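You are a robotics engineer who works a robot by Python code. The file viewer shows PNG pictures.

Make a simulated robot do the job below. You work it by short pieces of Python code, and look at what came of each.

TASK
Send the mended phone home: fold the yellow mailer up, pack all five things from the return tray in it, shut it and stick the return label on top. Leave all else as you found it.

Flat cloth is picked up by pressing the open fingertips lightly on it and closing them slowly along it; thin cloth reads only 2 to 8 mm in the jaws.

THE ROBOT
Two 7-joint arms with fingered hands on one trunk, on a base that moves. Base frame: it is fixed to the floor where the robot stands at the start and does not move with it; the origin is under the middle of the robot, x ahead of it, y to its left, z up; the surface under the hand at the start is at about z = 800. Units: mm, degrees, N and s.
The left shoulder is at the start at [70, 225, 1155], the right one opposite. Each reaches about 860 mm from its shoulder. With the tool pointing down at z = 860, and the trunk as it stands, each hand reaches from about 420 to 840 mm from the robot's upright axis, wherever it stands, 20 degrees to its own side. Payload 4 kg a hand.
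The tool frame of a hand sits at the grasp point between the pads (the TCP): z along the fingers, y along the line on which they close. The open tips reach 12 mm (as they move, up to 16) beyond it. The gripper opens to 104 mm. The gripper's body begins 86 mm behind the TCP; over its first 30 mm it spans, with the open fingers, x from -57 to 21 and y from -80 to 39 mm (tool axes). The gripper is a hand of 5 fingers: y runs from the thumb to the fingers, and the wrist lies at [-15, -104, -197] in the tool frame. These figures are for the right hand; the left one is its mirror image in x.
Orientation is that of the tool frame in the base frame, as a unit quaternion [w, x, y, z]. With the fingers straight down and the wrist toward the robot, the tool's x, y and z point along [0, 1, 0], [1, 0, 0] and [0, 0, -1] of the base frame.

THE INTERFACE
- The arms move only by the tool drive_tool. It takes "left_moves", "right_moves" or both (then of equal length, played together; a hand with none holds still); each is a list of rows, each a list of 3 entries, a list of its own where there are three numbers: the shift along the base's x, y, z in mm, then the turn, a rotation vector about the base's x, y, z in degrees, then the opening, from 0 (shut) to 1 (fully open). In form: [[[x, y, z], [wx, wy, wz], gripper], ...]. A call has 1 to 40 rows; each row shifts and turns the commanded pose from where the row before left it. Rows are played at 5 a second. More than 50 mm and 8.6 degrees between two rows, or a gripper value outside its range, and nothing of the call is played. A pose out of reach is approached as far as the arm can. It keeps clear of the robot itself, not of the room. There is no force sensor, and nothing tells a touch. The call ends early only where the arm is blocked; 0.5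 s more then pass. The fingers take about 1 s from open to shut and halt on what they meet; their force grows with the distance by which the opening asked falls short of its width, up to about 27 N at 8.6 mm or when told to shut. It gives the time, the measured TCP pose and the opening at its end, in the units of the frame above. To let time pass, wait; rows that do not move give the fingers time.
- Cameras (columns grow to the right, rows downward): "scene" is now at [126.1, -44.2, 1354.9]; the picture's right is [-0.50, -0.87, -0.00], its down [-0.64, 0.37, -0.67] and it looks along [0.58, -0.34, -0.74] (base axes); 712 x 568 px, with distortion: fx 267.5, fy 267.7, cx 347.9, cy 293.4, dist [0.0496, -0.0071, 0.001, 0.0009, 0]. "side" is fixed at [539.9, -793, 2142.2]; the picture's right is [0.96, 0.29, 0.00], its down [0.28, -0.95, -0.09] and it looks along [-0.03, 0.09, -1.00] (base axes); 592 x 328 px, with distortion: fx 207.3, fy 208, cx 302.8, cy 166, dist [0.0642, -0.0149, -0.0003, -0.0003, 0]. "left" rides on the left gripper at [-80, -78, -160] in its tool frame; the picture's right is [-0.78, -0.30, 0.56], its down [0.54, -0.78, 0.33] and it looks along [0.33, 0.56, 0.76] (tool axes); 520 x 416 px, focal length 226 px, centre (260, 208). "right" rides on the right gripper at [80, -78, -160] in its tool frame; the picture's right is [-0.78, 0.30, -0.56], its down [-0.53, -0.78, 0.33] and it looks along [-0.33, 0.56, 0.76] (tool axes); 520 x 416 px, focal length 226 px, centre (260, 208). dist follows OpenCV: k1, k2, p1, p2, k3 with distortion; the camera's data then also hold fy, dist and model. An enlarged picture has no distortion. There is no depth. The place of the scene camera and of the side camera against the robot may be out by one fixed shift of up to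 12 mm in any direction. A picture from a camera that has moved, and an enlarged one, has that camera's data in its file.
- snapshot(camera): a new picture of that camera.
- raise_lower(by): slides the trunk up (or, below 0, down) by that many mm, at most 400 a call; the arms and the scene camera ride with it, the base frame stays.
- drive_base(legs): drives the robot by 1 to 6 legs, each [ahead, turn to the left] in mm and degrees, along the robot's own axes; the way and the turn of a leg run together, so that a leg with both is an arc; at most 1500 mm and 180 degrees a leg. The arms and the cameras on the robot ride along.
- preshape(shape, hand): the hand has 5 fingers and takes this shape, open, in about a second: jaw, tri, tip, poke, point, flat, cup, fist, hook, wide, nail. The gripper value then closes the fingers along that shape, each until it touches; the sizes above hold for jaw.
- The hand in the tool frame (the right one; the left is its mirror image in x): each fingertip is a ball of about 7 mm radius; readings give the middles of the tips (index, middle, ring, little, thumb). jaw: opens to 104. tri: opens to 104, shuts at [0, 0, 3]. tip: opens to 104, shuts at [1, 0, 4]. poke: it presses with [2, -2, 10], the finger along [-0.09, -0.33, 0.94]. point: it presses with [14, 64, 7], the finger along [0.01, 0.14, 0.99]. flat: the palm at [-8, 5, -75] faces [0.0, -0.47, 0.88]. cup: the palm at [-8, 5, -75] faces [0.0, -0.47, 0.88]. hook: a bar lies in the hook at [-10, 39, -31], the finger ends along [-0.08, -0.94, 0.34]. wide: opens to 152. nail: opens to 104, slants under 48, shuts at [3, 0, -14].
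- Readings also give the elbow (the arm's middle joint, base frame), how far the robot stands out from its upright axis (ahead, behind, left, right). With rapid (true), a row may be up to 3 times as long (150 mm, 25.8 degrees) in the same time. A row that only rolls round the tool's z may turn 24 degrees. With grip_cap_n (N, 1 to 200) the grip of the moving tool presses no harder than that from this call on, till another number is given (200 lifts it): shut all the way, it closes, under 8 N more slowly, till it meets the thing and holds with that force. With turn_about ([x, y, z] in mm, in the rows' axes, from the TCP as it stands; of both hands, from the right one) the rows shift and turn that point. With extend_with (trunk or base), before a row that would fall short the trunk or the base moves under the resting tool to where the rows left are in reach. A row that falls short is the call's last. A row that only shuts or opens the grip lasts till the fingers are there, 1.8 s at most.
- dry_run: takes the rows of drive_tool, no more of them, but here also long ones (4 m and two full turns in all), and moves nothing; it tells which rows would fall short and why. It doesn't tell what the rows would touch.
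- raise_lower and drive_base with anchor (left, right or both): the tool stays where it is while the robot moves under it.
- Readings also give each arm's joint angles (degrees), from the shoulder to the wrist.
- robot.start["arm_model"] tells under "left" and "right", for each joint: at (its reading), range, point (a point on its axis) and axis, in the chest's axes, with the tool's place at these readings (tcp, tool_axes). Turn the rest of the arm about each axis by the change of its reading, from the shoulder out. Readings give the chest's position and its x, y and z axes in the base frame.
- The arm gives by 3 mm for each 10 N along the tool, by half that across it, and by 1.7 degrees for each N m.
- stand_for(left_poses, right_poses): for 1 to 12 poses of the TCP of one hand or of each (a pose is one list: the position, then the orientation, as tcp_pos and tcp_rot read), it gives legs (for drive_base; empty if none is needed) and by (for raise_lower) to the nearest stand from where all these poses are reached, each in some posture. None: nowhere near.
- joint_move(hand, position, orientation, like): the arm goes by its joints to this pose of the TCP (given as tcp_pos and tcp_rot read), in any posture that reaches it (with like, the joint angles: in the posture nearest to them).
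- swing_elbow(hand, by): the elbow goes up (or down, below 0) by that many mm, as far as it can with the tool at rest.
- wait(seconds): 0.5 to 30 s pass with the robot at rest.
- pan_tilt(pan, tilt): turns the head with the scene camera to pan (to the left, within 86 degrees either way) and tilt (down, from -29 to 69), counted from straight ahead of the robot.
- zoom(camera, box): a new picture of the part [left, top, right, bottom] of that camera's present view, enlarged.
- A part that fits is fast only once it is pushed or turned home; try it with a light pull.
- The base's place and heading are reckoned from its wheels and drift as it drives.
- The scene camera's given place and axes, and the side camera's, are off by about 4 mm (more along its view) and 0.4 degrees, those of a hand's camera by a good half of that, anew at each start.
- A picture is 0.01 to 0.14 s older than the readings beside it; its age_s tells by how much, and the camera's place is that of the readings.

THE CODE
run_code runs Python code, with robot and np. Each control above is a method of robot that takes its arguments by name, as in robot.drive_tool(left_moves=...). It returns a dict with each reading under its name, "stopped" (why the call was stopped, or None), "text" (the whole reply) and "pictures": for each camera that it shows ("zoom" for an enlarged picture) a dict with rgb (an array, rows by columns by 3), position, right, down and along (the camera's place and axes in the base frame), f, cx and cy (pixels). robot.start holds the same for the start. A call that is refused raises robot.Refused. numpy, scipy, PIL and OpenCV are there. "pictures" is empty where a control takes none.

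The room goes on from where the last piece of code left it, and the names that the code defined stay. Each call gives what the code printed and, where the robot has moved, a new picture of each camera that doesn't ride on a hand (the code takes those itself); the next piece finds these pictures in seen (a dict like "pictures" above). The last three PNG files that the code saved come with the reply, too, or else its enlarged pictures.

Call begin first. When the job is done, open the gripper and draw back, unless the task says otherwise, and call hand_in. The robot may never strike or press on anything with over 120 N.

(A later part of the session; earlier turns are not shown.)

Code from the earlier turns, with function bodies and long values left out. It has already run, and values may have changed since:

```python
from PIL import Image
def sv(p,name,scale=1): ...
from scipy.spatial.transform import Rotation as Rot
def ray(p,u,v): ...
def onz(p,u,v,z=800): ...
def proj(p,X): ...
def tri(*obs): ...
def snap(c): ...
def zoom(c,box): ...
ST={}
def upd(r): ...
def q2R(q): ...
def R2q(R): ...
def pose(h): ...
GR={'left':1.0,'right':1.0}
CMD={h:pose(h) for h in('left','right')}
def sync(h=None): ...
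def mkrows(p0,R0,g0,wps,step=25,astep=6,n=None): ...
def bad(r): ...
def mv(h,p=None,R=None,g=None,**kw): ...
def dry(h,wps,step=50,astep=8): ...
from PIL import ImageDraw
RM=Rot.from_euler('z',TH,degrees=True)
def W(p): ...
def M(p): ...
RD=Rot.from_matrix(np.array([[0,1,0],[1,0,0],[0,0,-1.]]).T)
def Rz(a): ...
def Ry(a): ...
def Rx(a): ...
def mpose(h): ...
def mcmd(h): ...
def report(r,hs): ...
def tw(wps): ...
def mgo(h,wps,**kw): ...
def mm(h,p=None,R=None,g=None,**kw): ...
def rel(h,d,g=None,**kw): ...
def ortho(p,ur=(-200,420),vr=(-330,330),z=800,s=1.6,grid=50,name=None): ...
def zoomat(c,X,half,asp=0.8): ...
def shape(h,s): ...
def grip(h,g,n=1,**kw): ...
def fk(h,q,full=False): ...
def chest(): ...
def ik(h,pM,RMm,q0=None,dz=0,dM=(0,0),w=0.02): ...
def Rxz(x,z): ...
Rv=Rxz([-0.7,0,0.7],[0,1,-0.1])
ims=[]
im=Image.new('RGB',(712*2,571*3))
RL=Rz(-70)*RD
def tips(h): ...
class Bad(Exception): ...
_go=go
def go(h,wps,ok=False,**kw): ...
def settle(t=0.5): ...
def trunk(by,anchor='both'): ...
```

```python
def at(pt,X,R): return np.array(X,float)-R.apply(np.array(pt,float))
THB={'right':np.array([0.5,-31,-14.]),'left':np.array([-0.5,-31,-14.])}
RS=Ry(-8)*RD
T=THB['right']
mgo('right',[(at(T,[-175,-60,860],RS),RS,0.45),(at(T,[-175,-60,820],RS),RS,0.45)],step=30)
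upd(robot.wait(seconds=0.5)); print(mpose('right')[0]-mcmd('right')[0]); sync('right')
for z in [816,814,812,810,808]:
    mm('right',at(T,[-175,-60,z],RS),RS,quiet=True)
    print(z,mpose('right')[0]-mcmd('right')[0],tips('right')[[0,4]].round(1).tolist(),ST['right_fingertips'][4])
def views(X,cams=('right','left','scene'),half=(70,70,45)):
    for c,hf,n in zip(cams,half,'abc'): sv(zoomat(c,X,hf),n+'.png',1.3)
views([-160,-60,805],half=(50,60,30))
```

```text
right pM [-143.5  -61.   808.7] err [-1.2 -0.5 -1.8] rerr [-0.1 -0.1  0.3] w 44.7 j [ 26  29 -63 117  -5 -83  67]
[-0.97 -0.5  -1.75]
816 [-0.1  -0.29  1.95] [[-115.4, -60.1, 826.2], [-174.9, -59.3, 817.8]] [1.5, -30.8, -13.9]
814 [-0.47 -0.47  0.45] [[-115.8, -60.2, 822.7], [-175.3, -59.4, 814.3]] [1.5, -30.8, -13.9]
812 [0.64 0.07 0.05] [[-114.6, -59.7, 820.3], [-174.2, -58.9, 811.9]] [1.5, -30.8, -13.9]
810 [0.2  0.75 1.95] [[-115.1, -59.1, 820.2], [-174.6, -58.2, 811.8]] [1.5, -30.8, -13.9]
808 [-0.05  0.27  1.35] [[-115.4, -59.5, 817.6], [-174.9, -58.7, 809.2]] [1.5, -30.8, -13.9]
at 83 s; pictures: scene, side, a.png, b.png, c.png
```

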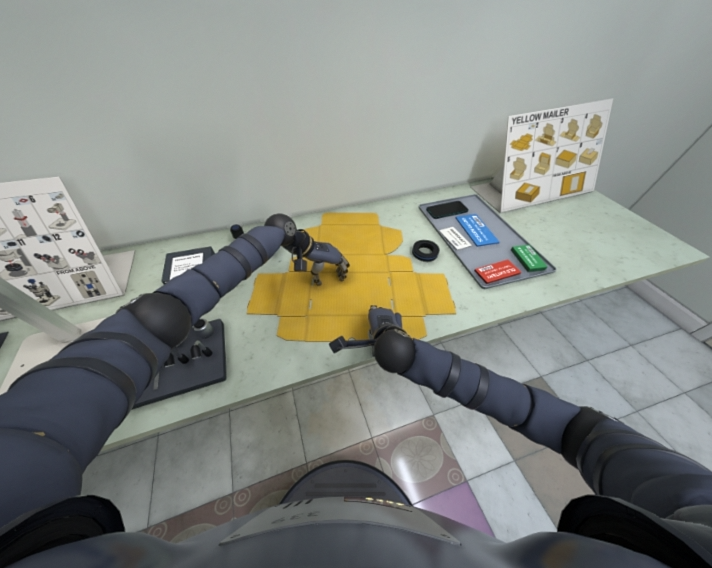

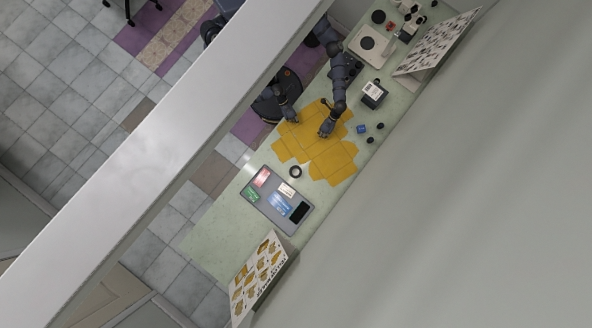

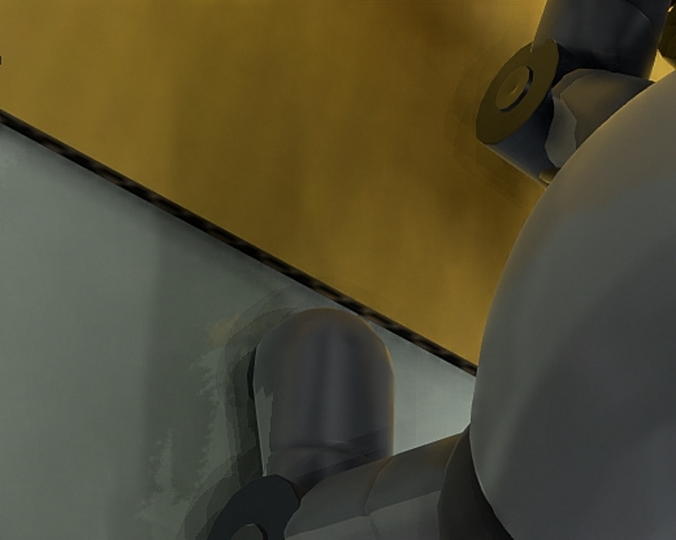

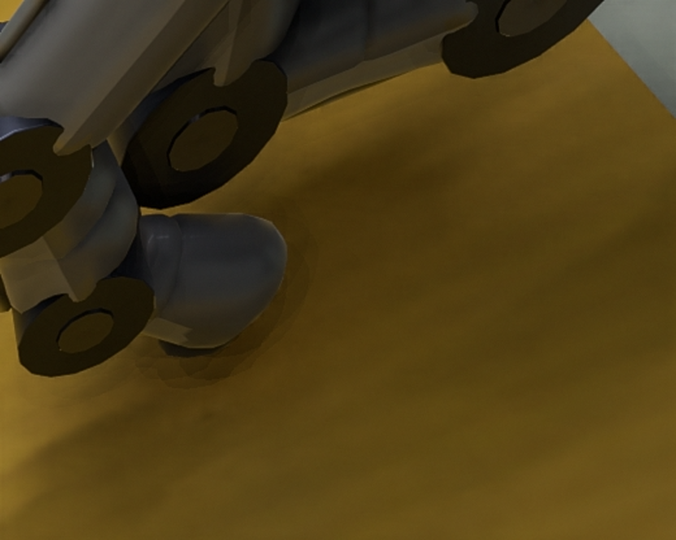

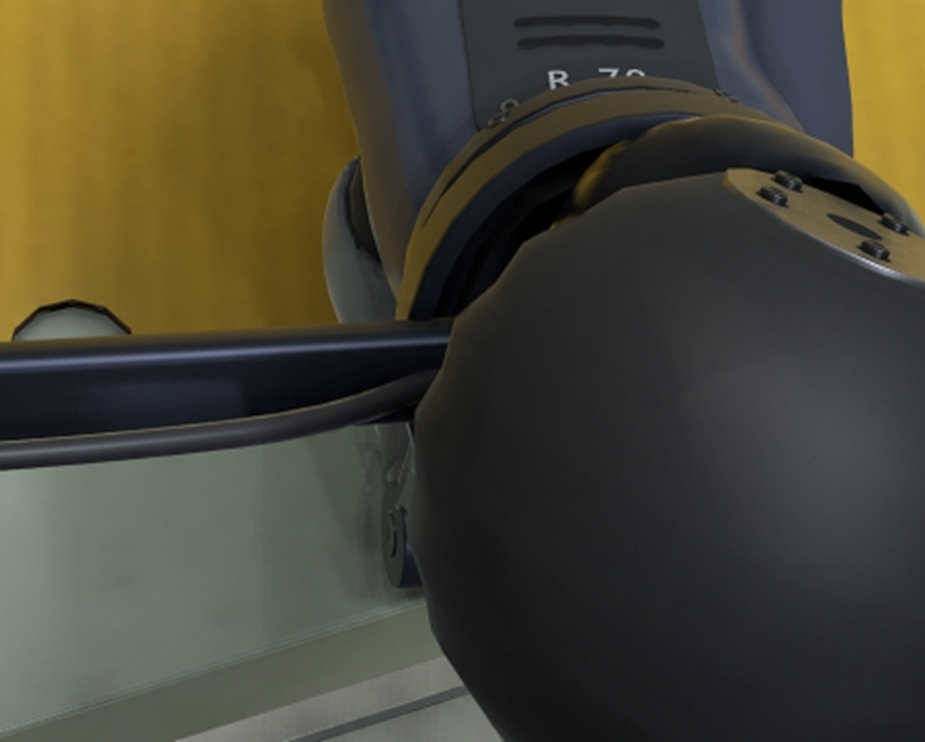

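```python
for X in [[-175,-60,807],[-175,-60,806],[-170,-60,806],[-166,-60,806],[-163,-60,806],[-160,-60,806]]:
    mm('right',at(T,X,RS),RS,quiet=True)
    print(X,mpose('right')[0]-mcmd('right')[0],tips('right')[[0,4]].round(1).tolist(),ST['right_fingertips'][4])
p=snap('right'); sv(p,'b.png',1.6)
sv(zoomat('right',[-160,-60,805],50),'a.png',1.3)
```

```text
[-175, -60, 807] [-0.02 -0.22  1.75] [[-115.3, -60.0, 817.0], [-174.8, -59.2, 808.6]] [1.5, -30.8, -13.9]
[-175, -60, 806] [ 0.37 -0.54  2.45] [[-114.9, -60.4, 816.7], [-174.4, -59.5, 808.3]] [1.5, -30.8, -13.9]
[-170, -60, 806] [-0.8  -0.59  2.85] [[-111.1, -60.4, 817.1], [-170.6, -59.5, 808.7]] [1.5, -30.8, -13.9]
[-166, -60, 806] [ 0.21 -0.96  2.85] [[-106.1, -60.7, 817.1], [-165.7, -61.8, 808.4]] [-0.4, -30.9, -13.6]
[-163, -60, 806] [-1.07 -0.83  2.65] [[-104.4, -60.6, 816.9], [-165.6, -61.5, 809.0]] [-0.2, -32.4, -14.6]
[-160, -60, 806] [-1.09 -0.02  1.15] [[-101.4, -59.8, 815.4], [-161.4, -59.5, 807.8]] [1.0, -31.2, -14.8]
at 87 s; pictures: scene, side, b.png, a.png
```

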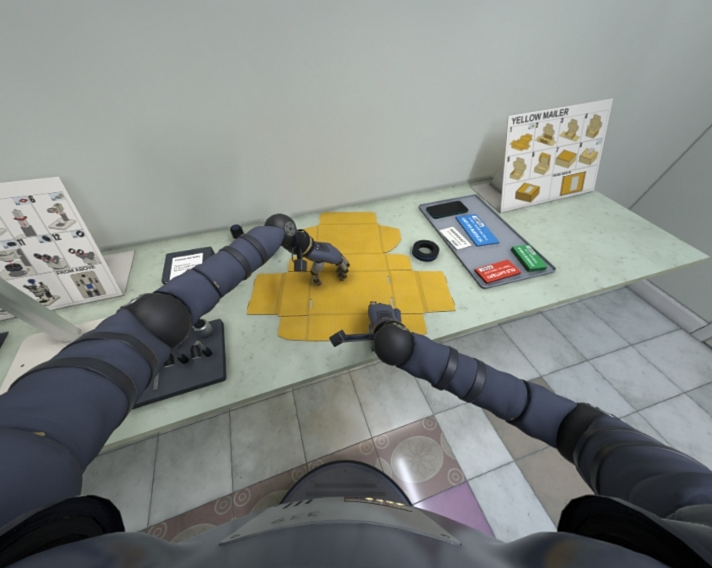

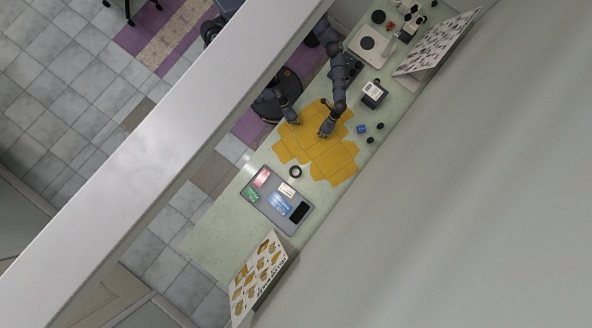

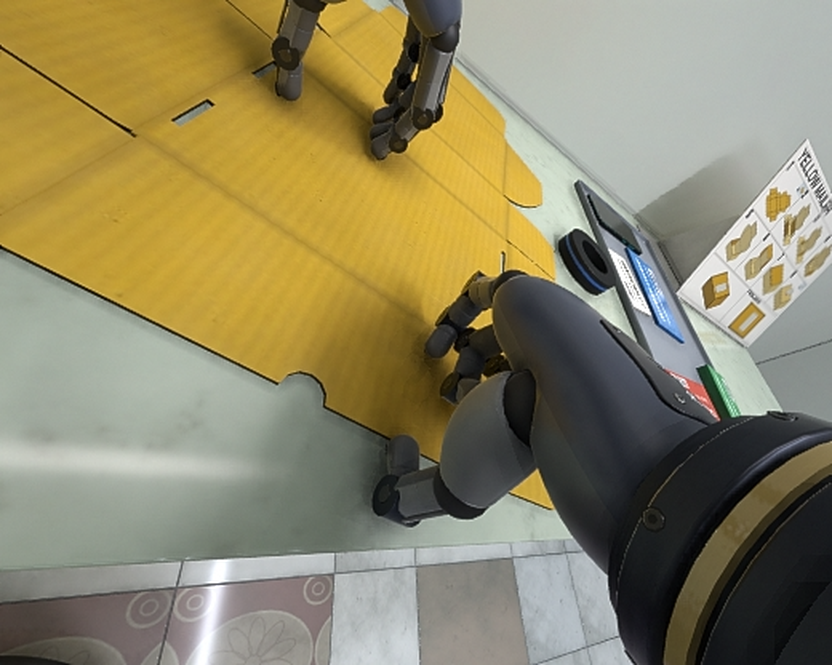

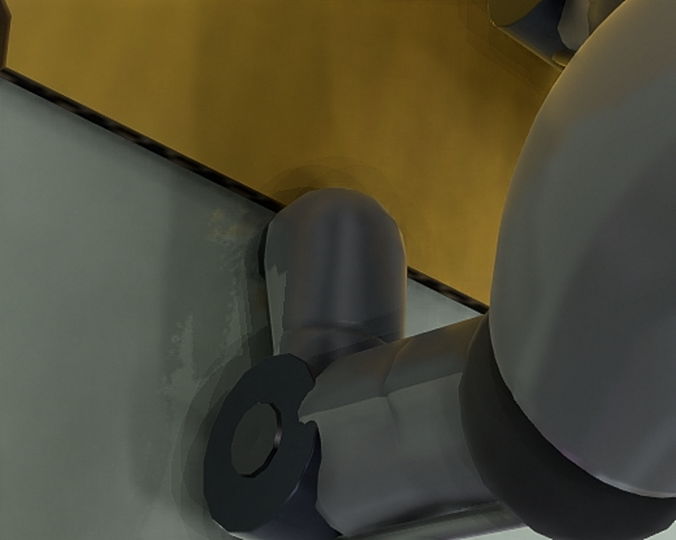

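```python
mgo('right',[(at(T,X,RS),RS,None) for X in [[-160,-60,809],[-159.5,-60,813],[-159,-60,817],[-158,-60,822],[-157,-60,827]]])
print(tips('right')[[0,4]].round(1).tolist(),ST['right_fingertips'][4])
p=snap('right'); sv(p,'b.png',1.6)
sv(zoomat('right',[-160,-60,825],50),'a.png',1.3)
```

```text
right pM [-124.5  -59.9  818.5] err [-0.1  0.6  1. ] rerr [ 0.4 -0.1 -0.2] w 46.0 j [ 29  28 -62 115  -2 -83  66]
[[-97.4, -59.3, 836.3], [-157.5, -58.9, 828.7]] [1.0, -31.2, -14.8]
at 88 s; pictures: scene, side, b.png, a.png
```

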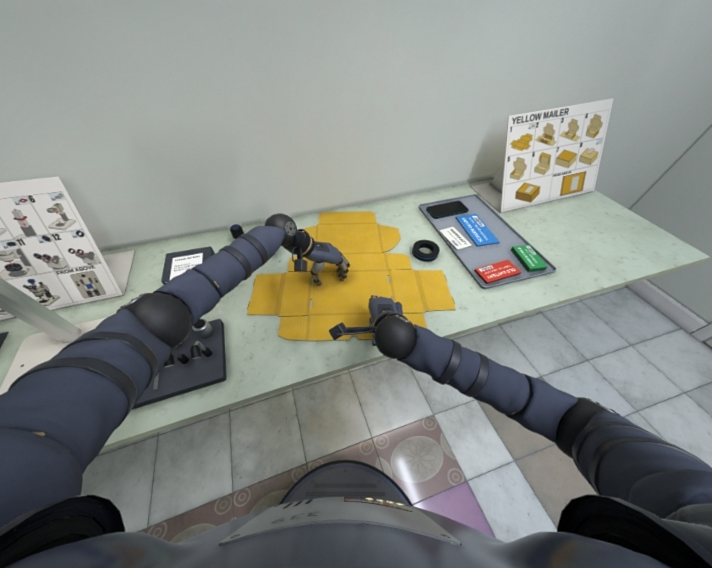

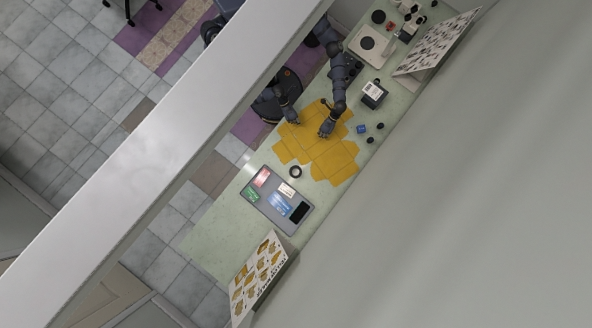

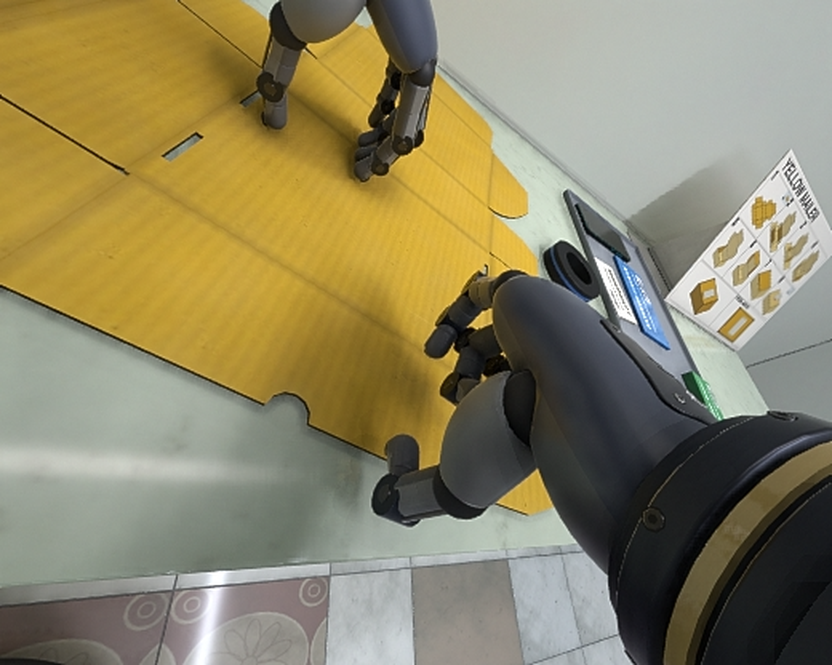

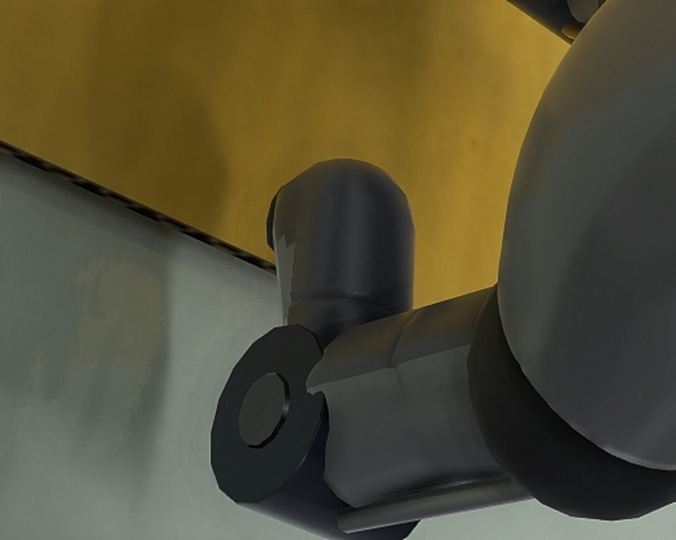

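```python
mgo('right',[(at(T,[-185,-120,900],RS),RS,0.45)],step=30)
BD,BW,HF,HB=79.3,117.8,77.5,78.5
HS,SP,HI=80,6,78
LD,LW,TK,DF=152,109.3,73,70
ZT=802.0
def model(P):
    # P: u,v,yaw + crease angles; returns dict name->polygon (M frame)
    g=lambda k:P.get(k,0.)
    out={}
    def F(o,a,b): return (np.array(o,float),np.array(a,float),np.array(b,float),np.cross(a,b))
    def child(fr,o2,d2,ang):
        o,a,b,n=fr; oo=o+a*o2[0]+b*o2[1]; d=a*d2[0]+b*d2[1]; t=np.cross(n,d)
        c,s=np.cos(np.radians(ang)),np.sin(np.radians(ang)); d3=d*c+n*s
        return F(oo,d3,t)
    def poly(k,fr,pts): out[k]=np.array([fr[0]+fr[1]*x+fr[2]*y for x,y in pts])
    Rb=Rz(g('yaw'))*Ry(g('pitch'))*Rx(g('roll'))
    B=F([g('u'),g('v'),ZT+g('z')],Rb.apply([1,0,0]),Rb.apply([0,1,0]))
    poly('base',B,[(-BD,-BW),(BD,-BW),(BD,BW),(-BD,BW)])
    for s in(1,-1):
        for t in (1,-1): poly('slot%d%d'%(s,t),B,[(t*25.5,s*112),(t*57,s*112),(t*57,s*116.5),(t*25.5,s*116.5)])
    Fr=child(B,(-BD,0),(-1,0),g('F')); poly('F',Fr,[(0,-BW),(HF,-BW),(HF,-11),(HF-11,0),(HF,11),(HF,BW),(0,BW)])
    Bk=child(B,(BD,0),(1,0),g('B')); poly('B',Bk,[(0,-BW),(HB,-BW),(HB,BW),(0,BW)])
    for nm,fr,s in(('FL',Fr,-1),('FR',Fr,1),('BL',Bk,1),('BR',Bk,-1)):
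        E=child(fr,(0,s*BW),(0,s),g(nm)); poly(nm,E,[(0,-s*2.5),(75,-s*2.5),(75,-s*60),(51,-s*72.5),(0,-s*75.5)])
    for nm,s in(('L',1),('R',-1)):
        S=child(B,(0,s*(BW+1.5)),(0,s),g('S'+nm)); poly('S'+nm,S,[(0,-80),(HS,-80),(HS,80),(0,80)])
        Sp=child(S,(HS,0),(1,0),g('I'+nm)/2)
        I=child(Sp,(SP,0),(1,0),g('I'+nm)/2); poly('I'+nm,I,[(0,-76),(HI,-73.5),(HI,-56),(HI+2.5,-55),(HI+2.5,-27),(HI,-26),(HI,26),(HI+2.5,27),(HI+2.5,55),(HI,56),(HI,73.5),(0,76)])
    Ld=child(Bk,(HB,0),(1,0),g('L')); poly('L',Ld,[(0,-LW),(LD,-LW),(LD,LW),(0,LW)])
    Tk=child(Ld,(LD,0),(1,0),g('T')); poly('T',Tk,[(0,-104.5),(TK-15,-104.5),(TK,-88),(TK,88),(TK-15,104.5),(0,104.5)])
    for nm,s in(('DL',1),('DR',-1)):
        D=child(Ld,(0,s*LW),(0,s),g(nm)); poly(nm,D,[(0,-s*2),(15,-s*4),(33,-s*16),(52,-s*37),(DF,-s*66),(DF,-s*122),(0,-s*146)])
    return out
def fix(p,c):
    if c=='scene':
        p=dict(p); p['position']=np.array(p['position'])+RM.apply(SOFF)
    return p
SOFF=np.array([-3.,-7.,0.])
_snap=snap;_zoom=zoom
def snap(c): return fix(_snap(c),c)
def zoom(c,box): return fix(_zoom(c,box),c)
def over(p,P,name,scale=1.5,only=None,pts=None):
    im=Image.fromarray(np.asarray(p['rgb']).astype('uint8')); im=im.resize((int(im.width*scale),int(im.height*scale)),Image.LANCZOS); d=ImageDraw.Draw(im)
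    if P is not None:
      for k,pl in model(P).items():
        if only and k not in only: continue
        X=W(pl); 
        if ((X-p['position'])@p['along']).min()<10: continue
        uv=(proj(p,X)+0.5)*scale-0.5; d.line([tuple(x) for x in np.r_[uv,uv[:1]]],fill=(255,0,60),width=1)
    if pts is not None:
        for x in (proj(p,W(pts))+0.5)*scale: d.ellipse([x[0]-2,x[1]-2,x[0]+2,x[1]+2],fill=(0,255,255))
    if name: im.save(name)
    return im
PB={'u':1,'v':1,'yaw':2.5}
Z=zoomat('scene',[80,0,800],130)
over(Z,PB,'a.png',pts=np.r_[tips('left'),tips('right')]); over(snap('right'),PB,'b.png',2); over(snap('left'),PB,'c.png',2)
```

```text
right pM [-153.4 -119.7  892.6] err [-1.1  0.8  2.1] rerr [ 0.4 -0.1 -0.2] w 46.0 j [ 29  39 -55 132   7 -91  64]
at 90 s; pictures: scene, side, a.png, b.png, c.png
```

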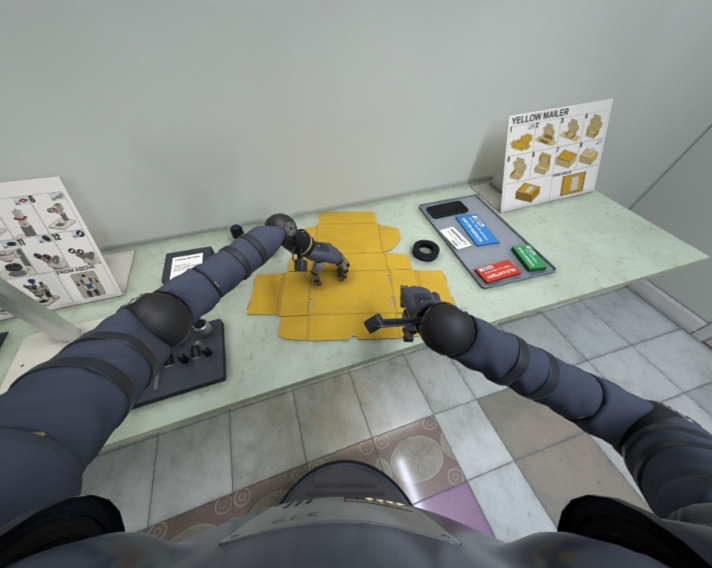

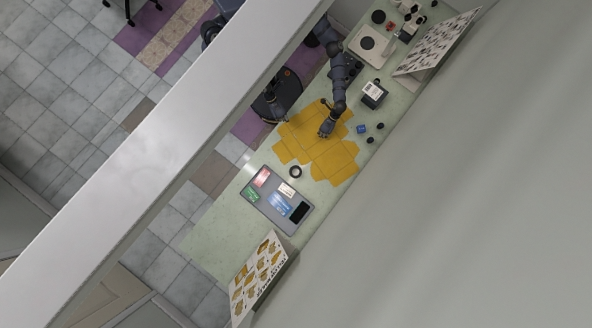

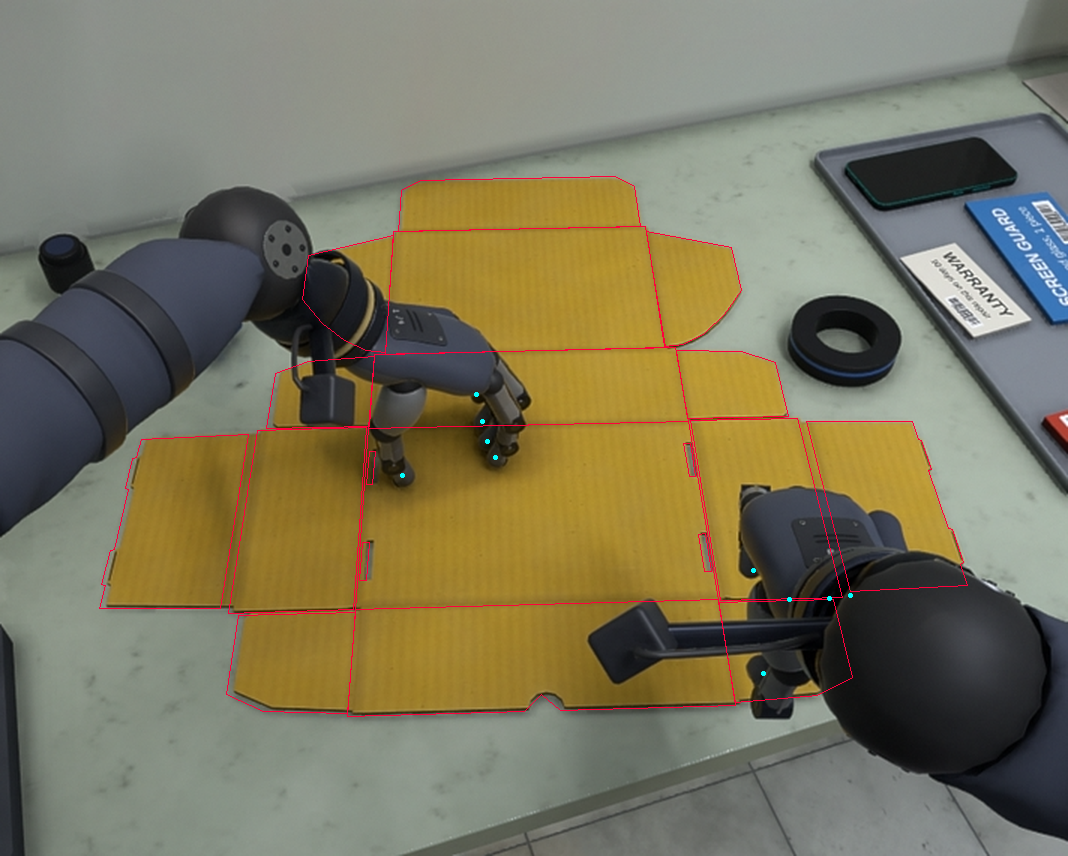

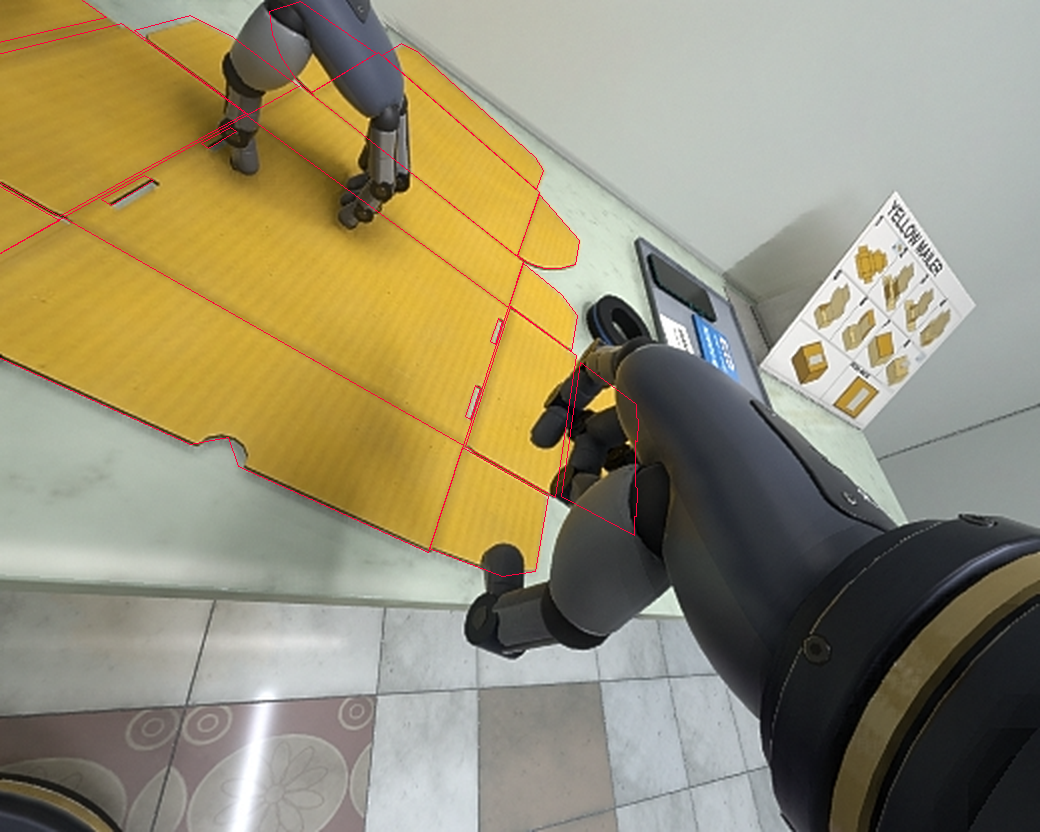

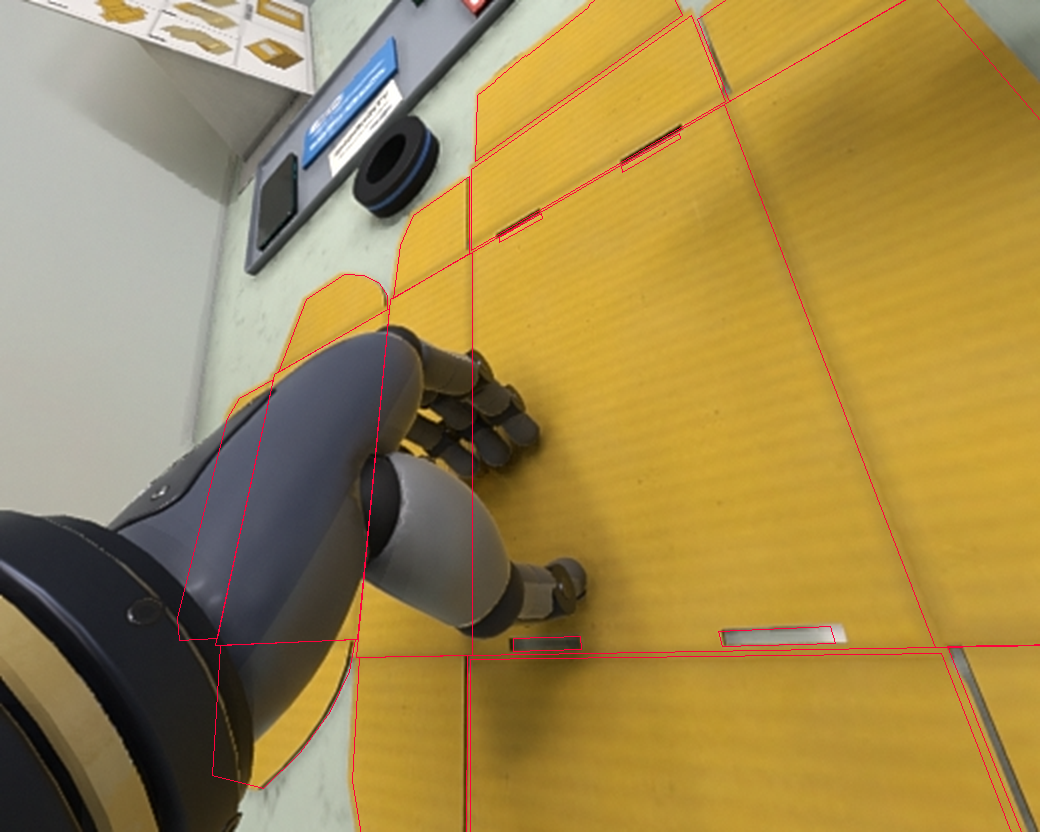

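```python
mgo('left',[([35,60,835],RL,0.8),([10,20,835],RL,0.8),([10,20,818],RL,0.8),([10,20,809.5],RL,0.8)],step=12)
print(tips('left'))
grip('right',1.0,3)
RS=Ry(-15)*RD; T=np.array([0,-59.5,2.])
mgo('right',[(at(T,[-175,-35,850],RS),RS,1),(at(T,[-175,-35,815],RS),RS,1),(at(T,[-175,-35,808],RS),RS,1)],step=25)
for X in [[-175,-35,806],[-168,-35,806],[-164,-35,806],[-161,-35,806],[-158,-35,806],[-156,-35,806]]:
    mm('right',at(T,X,RS),RS,quiet=True)
    print(X,mpose('right')[0]-mcmd('right')[0],tips('right')[[0,4]].round(1).tolist(),ST['right_fingertips'][4])
over(snap('right'),PB,'b.png',2)
sv(zoomat('right',[-160,-35,805],50),'a.png',1.3)
```

```text
left pM [ 10.7  21.6 813.8] err [0.7 1.6 4.3] rerr [-0.4 -0.6  0.2] w 84.5 j [ 56  14 -63  59  77 -56 -40]
[[ 22.05 -25.69 810.58]
 [ 38.13 -19.57 810.01]
 [ 52.9  -14.93 815.04]
 [ 67.2   -8.66 829.86]
 [ -6.47  69.53 810.65]]
right pM [-118.2  -36.3  827.2] err [-0.2 -1.3  1.9] rerr [ 0.2  0.4 -0.3] w 94.0 j [ 29  25 -66 113 -11 -83  70]
[-175, -35, 806] [-1.05  0.2   2.57] [[-65.0, -35.4, 837.0], [-175.5, -34.8, 811.1]] [-0.3, -58.3, 0.1]
[-168, -35, 806] [-0.51 -0.38  2.07] [[-57.4, -36.0, 836.6], [-167.9, -35.4, 810.5]] [-0.3, -58.3, 0.1]
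[-164, -35, 806] [0.82 1.35 1.97] [[-52.1, -34.2, 836.4], [-162.6, -33.7, 810.5]] [-0.3, -58.3, 0.1]
[-161, -35, 806] [-0.56  0.36  3.07] [[-50.5, -35.2, 837.5], [-161.0, -34.6, 811.6]] [-0.3, -58.3, 0.1]
[-158, -35, 806] [-0.04  0.05  2.37] [[-46.9, -35.5, 836.8], [-159.2, -35.1, 809.7]] [-0.5, -60.3, 0.8]
[-156, -35, 806] [-0.01 -0.34  2.17] [[-44.1, -34.7, 836.9], [-157.2, -35.5, 809.5]] [-0.5, -60.3, 0.8]
at 104 s; pictures: scene, side, b.png, a.png
```

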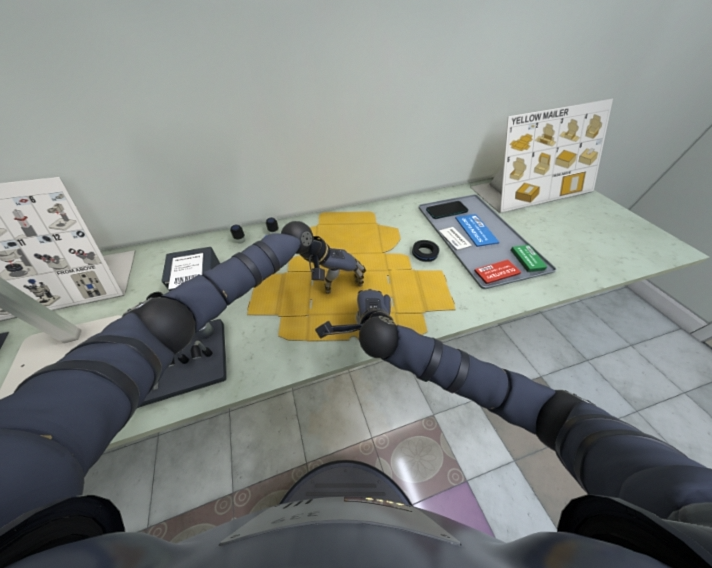

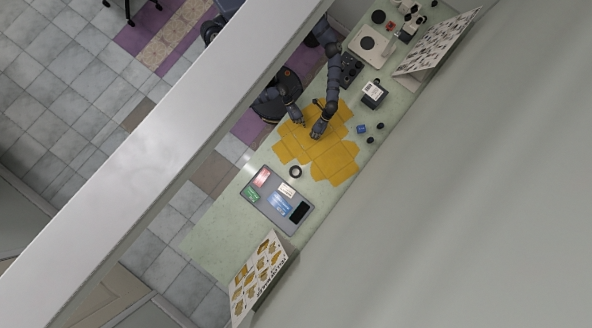

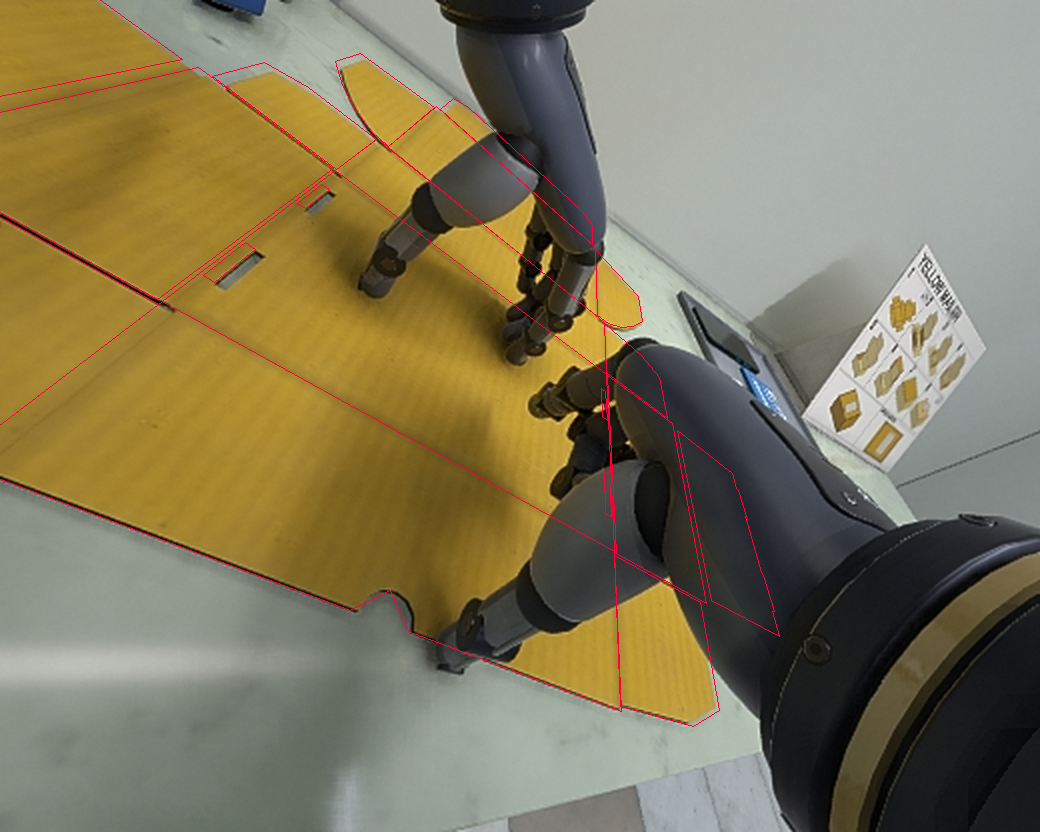

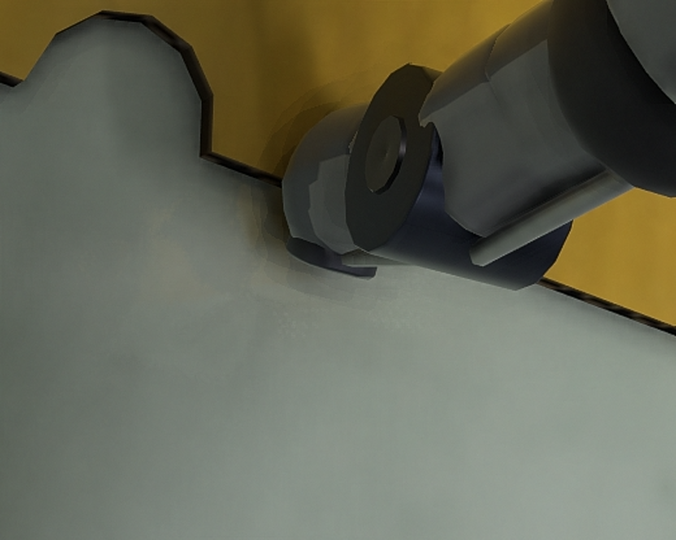

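```python
mgo('right',[(at(T,[-160,-35,812],RS),RS,1),(at(T,[-170,-35,812],RS),RS,1)])
for X in [[-170,-35,806],[-170,-35,804],[-170,-35,802],[-170,-35,801],[-170,-35,803],[-164,-35,803],[-160,-35,803],[-157,-35,803],[-154,-35,803]]:
    mm('right',at(T,X,RS),RS,quiet=True)
    print(X,mpose('right')[0]-mcmd('right')[0],tips('right')[[0,4]].round(1).tolist(),ST['right_fingertips'][4])
over(snap('right'),PB,'b.png',2)
sv(zoomat('right',[-160,-35,805],50),'a.png',1.3)
```

```text
right pM [-112.8  -33.9  831.3] err [0.2 1.1 2. ] rerr [ 0.  -0.2 -0.2] w 96.4 j [ 29  24 -65 113 -11 -83  69]
[-170, -35, 806] [0.92 0.45 2.67] [[-57.3, -33.8, 837.9], [-169.0, -34.4, 809.3]] [0.0, -59.3, 1.2]
[-170, -35, 804] [0.87 0.66 3.37] [[-57.4, -33.7, 836.6], [-169.1, -34.1, 808.0]] [0.0, -59.3, 1.2]
[-170, -35, 802] [1.15 0.64 4.97] [[-57.0, -33.7, 835.9], [-169.4, -34.2, 807.4]] [-0.2, -59.9, 1.6]
[-170, -35, 801] [-0.04  1.6   5.37] [[-58.2, -32.8, 835.0], [-169.8, -33.6, 807.0]] [-0.5, -59.1, 1.9]
[-170, -35, 803] [-0.35  1.34  3.47] [[-58.5, -32.9, 835.3], [-171.0, -33.3, 808.3]] [0.2, -59.7, 0.3]
[-164, -35, 803] [-1.41  0.13  3.27] [[-53.5, -34.1, 834.9], [-163.7, -32.9, 808.2]] [1.8, -57.3, 1.0]
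[-160, -35, 803] [-1.14  0.32  3.97] [[-49.3, -33.9, 835.6], [-159.4, -33.2, 808.7]] [1.3, -57.4, 1.2]
[-157, -35, 803] [-0.72  2.01  2.87] [[-45.8, -32.2, 834.5], [-157.2, -32.2, 807.6]] [0.6, -58.5, 0.9]
[-154, -35, 803] [-0.85  0.76  3.47] [[-43.0, -33.6, 835.1], [-152.1, -33.7, 808.5]] [0.2, -56.3, 1.2]
at 113 s; pictures: scene, side, b.png, a.png
```

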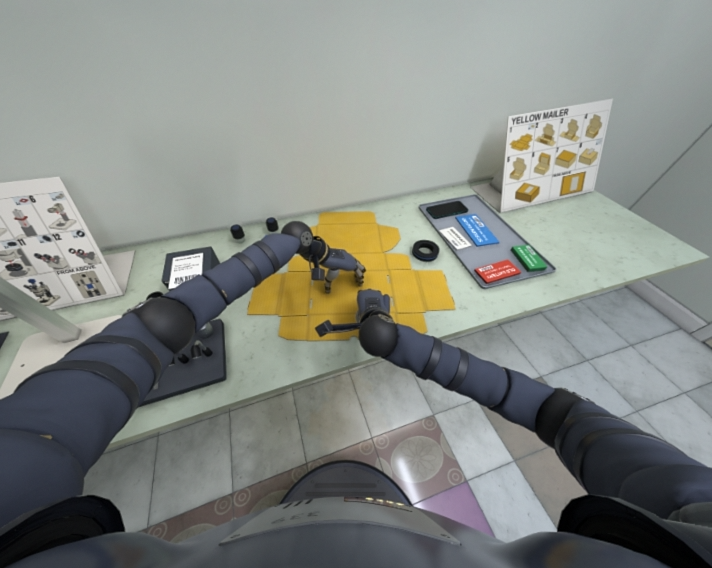

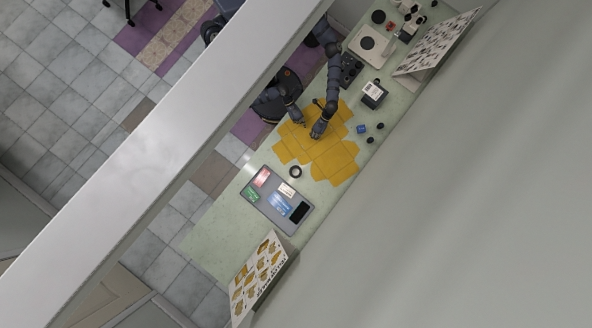

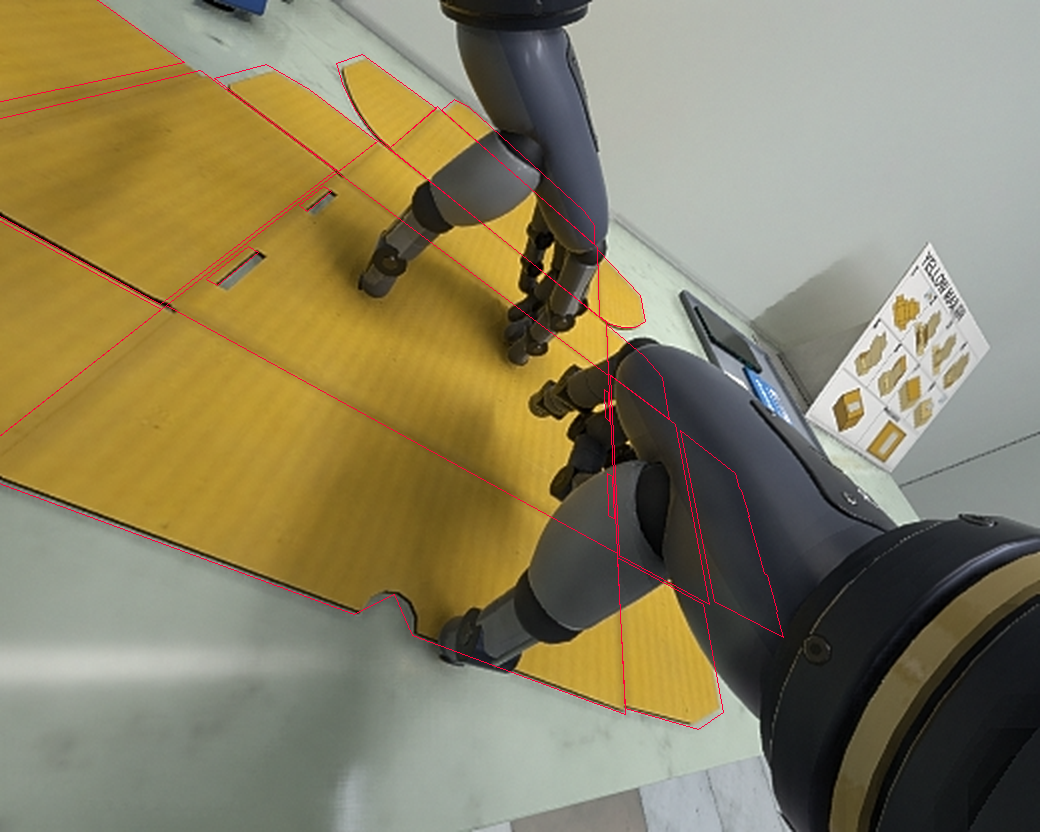

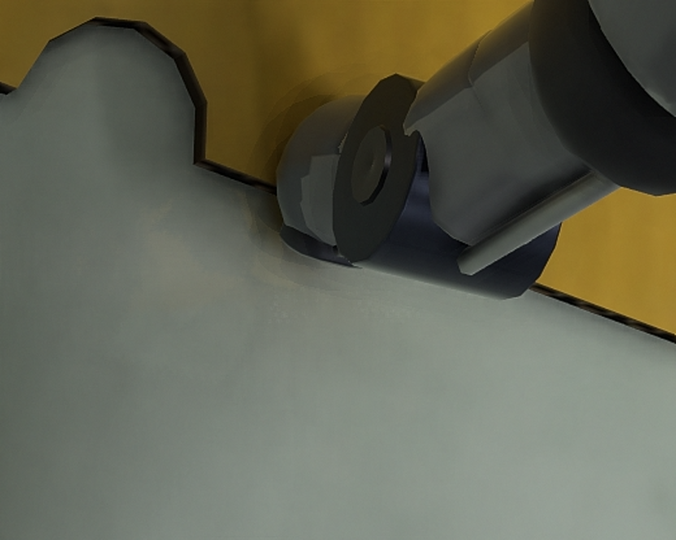

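```python
mgo('right',[(at(T,[-158,-35,830],RS),RS,1),([-150,-260,960],RD,1)],step=30)
mm('left',[10,20,812],RL)
mm('left',[-62,20,812],Rz(-2.5)*RL,step=8)
PB={'u':-70,'v':-2,'yaw':0}
Z=zoomat('scene',[20,0,800],150)
over(Z,PB,'a.png',pts=np.r_[tips('left'),tips('right')]); over(snap('right'),PB,'b.png',2)
```

```text
right pM [-150.2 -260.2  959.4] err [-0.2 -0.2 -0.6] rerr [ 0.2 -0.1 -0.2] w 95.7 j [ 32  66 -36 133  44 -80  55]
left pM [ 10.1  20.8 814.8] err [0.1 0.8 2.8] rerr [-0.2 -0.5  0.3] w 82.6 j [ 57  14 -63  59  76 -56 -40]
left pM [-61.7  19.7 814.7] err [ 0.3 -0.3  2.7] rerr [-0.  -0.9  0.4] w 82.8 j [ 52  23 -67  81  71 -55 -28]
at 121 s; pictures: scene, side, a.png, b.png
```

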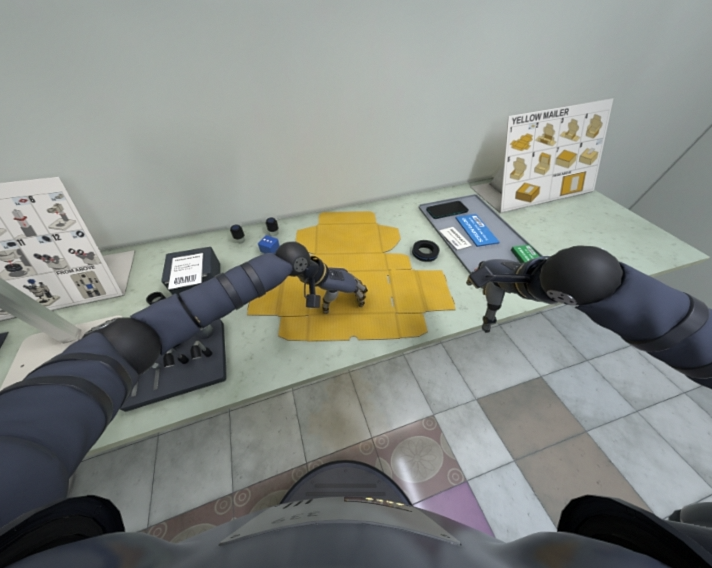

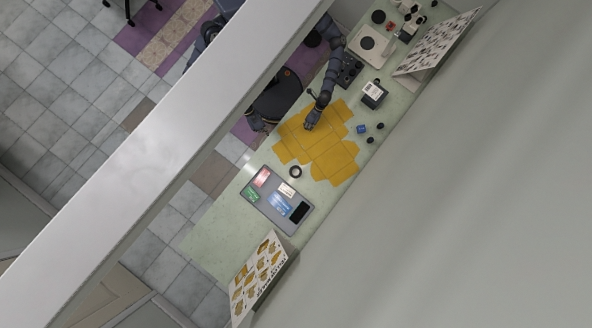

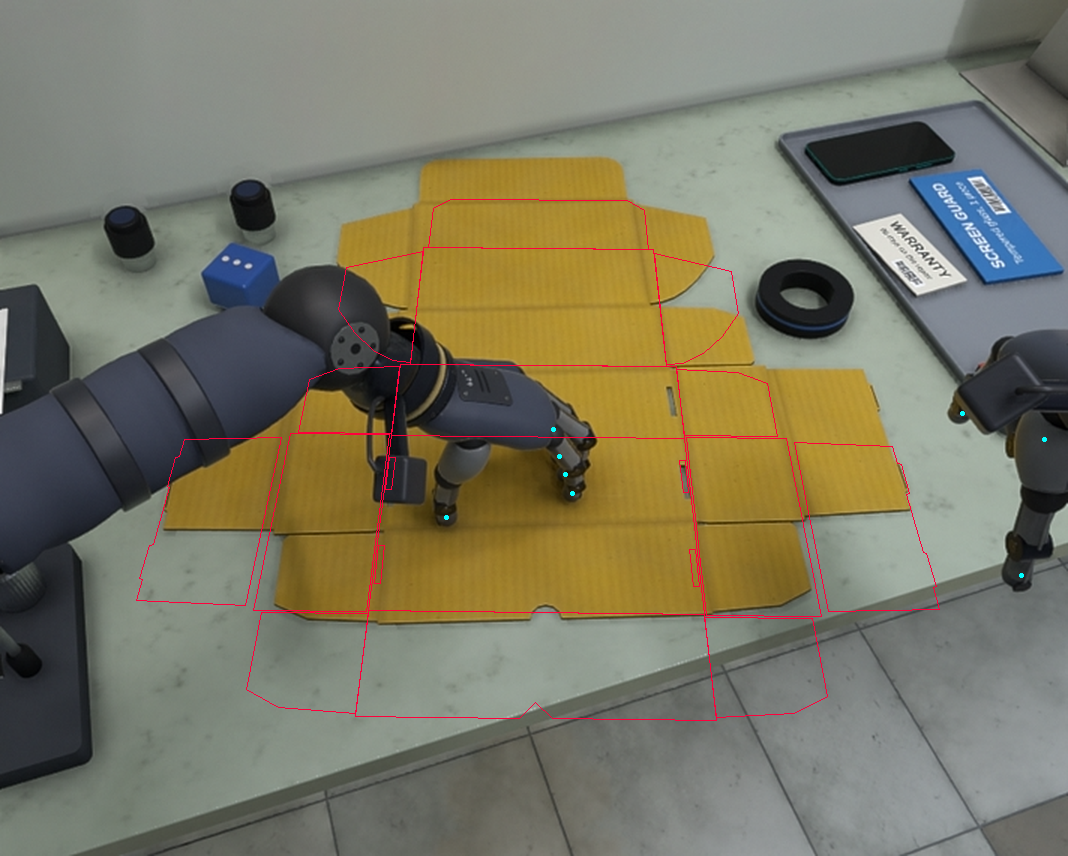

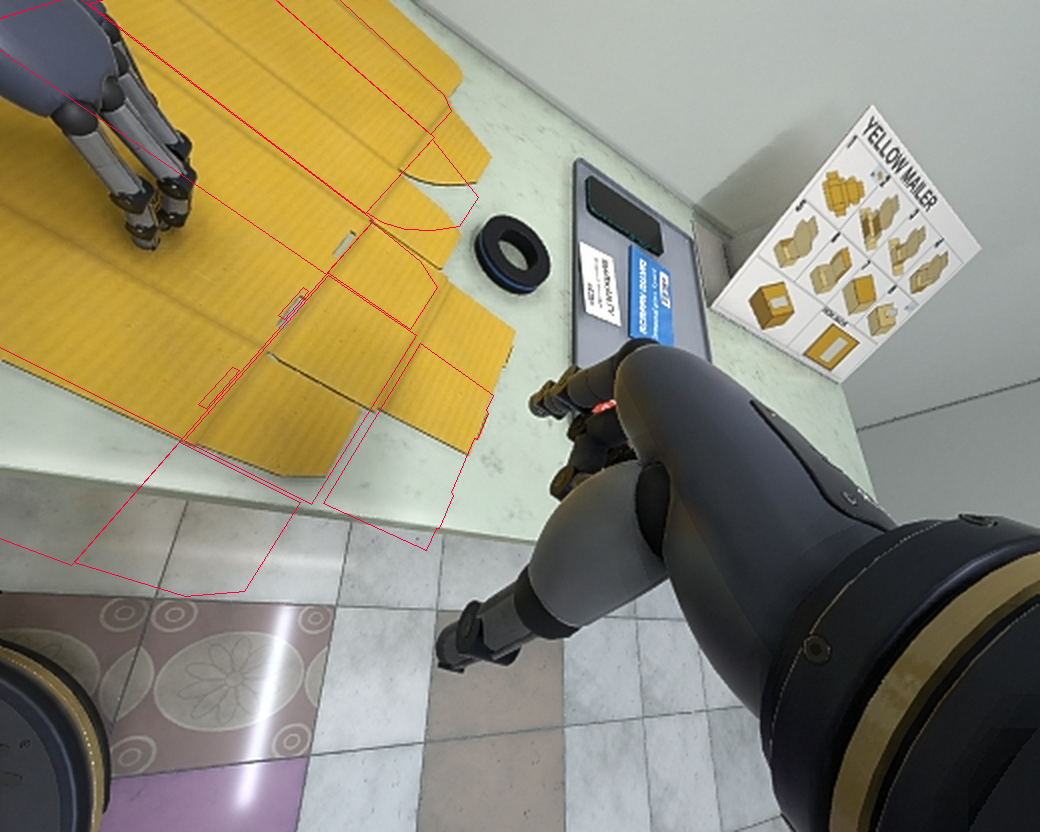

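```python
def go2(wl,wr,step=25,astep=6,quiet=False,ok=False,**kw):
    wl=tw(wl);wr=tw(wr);ns=[]
    st={h:(CMD[h][0],CMD[h][1],GR[h]) for h in('left','right')}
    for a,b in zip(wl,wr):
        k=1
        for h,w in(('left',a),('right',b)):
            rows,st[h]=mkrows(*st[h],[w],step,astep); k=max(k,len(rows))
        ns.append(k)
    rl,el=mkrows(*CMD['left'],GR['left'],wl,n=ns); rr,er=mkrows(*CMD['right'],GR['right'],wr,n=ns)
    for i in range(0,len(rl),40):
        r=upd(robot.drive_tool(left_moves=rl[i:i+40],right_moves=rr[i:i+40],**kw))
        if bad(r): break
    CMD['left']=el[:2];GR['left']=el[2];CMD['right']=er[:2];GR['right']=er[2]
    if not quiet or bad(r): report(r,['left','right'])
    if bad(r):
        sync()
        if not ok: raise Bad()
    return r
def resync(n=1):
    # free air only
    upd(robot.wait(seconds=0.5)); 
    for h in('left','right'): print(h,'offset',(mpose(h)[0]-mcmd(h)[0]).round(1))
    sync()
mgo('left',[([-62,20,870],None,None),([0,245,900],RD,None)],step=30)
shape('left','point');shape('right','point')
PB={'u':2,'v':-2,'yaw':2.5}
print(ST['left_fingertips'],ST['right_fingertips'])
IDX={'right':np.array([14,66,-2.]),'left':np.array([-14,66,-2.])}
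go2([(at(IDX['left'],[82,245,840],RD),RD,None)],[(at(IDX['right'],[100,-245,840],RD),RD,None)],step=30)
resync()
print(tips('left')[0],tips('right')[0])
Z=zoomat('scene',[20,0,800],150)
over(Z,PB,'a.png',pts=np.r_[tips('left'),tips('right')]); over(snap('right'),PB,'b.png',2);over(snap('left'),PB,'c.png',2)
```

```text
left pM [  1.  246.4 898. ] err [ 1.   1.4 -2. ] rerr [0.4 0.1 0.2] w 84.5 j [ 49  43 -53  97  37 -71  44]
[[-13.7, 62.8, 0.2], [8.8, -6.5, -57.0], [24.5, -9.9, -62.0], [36.5, -10.0, -67.2], [-18.5, 31.8, -27.0]] [[13.7, 62.0, 1.6], [-9.8, -6.6, -55.7], [-25.6, -8.9, -57.1], [-38.2, -10.8, -60.8], [19.2, 33.2, -27.1]]
left pM [ 17.  261.  837.4] err [ 1.   2.  -0.6] rerr [0.5 0.  0.1] w 0.0 j [ 46  42 -56  88  35 -62  42]
right pM [  35.8 -258.9  838. ] err [1.8 0.1 0. ] rerr [ 0.3  0.  -0.2] w 0.1 j [ 43  40 -46  84  35 -62  34]
left offset [ 0.9  2.1 -0.5]
right offset [ 1.5 -0.1  0.1]
[ 79.76 247.44 837.16] [  98.29 -244.99  838.46]
at 133 s; pictures: scene, side, a.png, b.png, c.png
```

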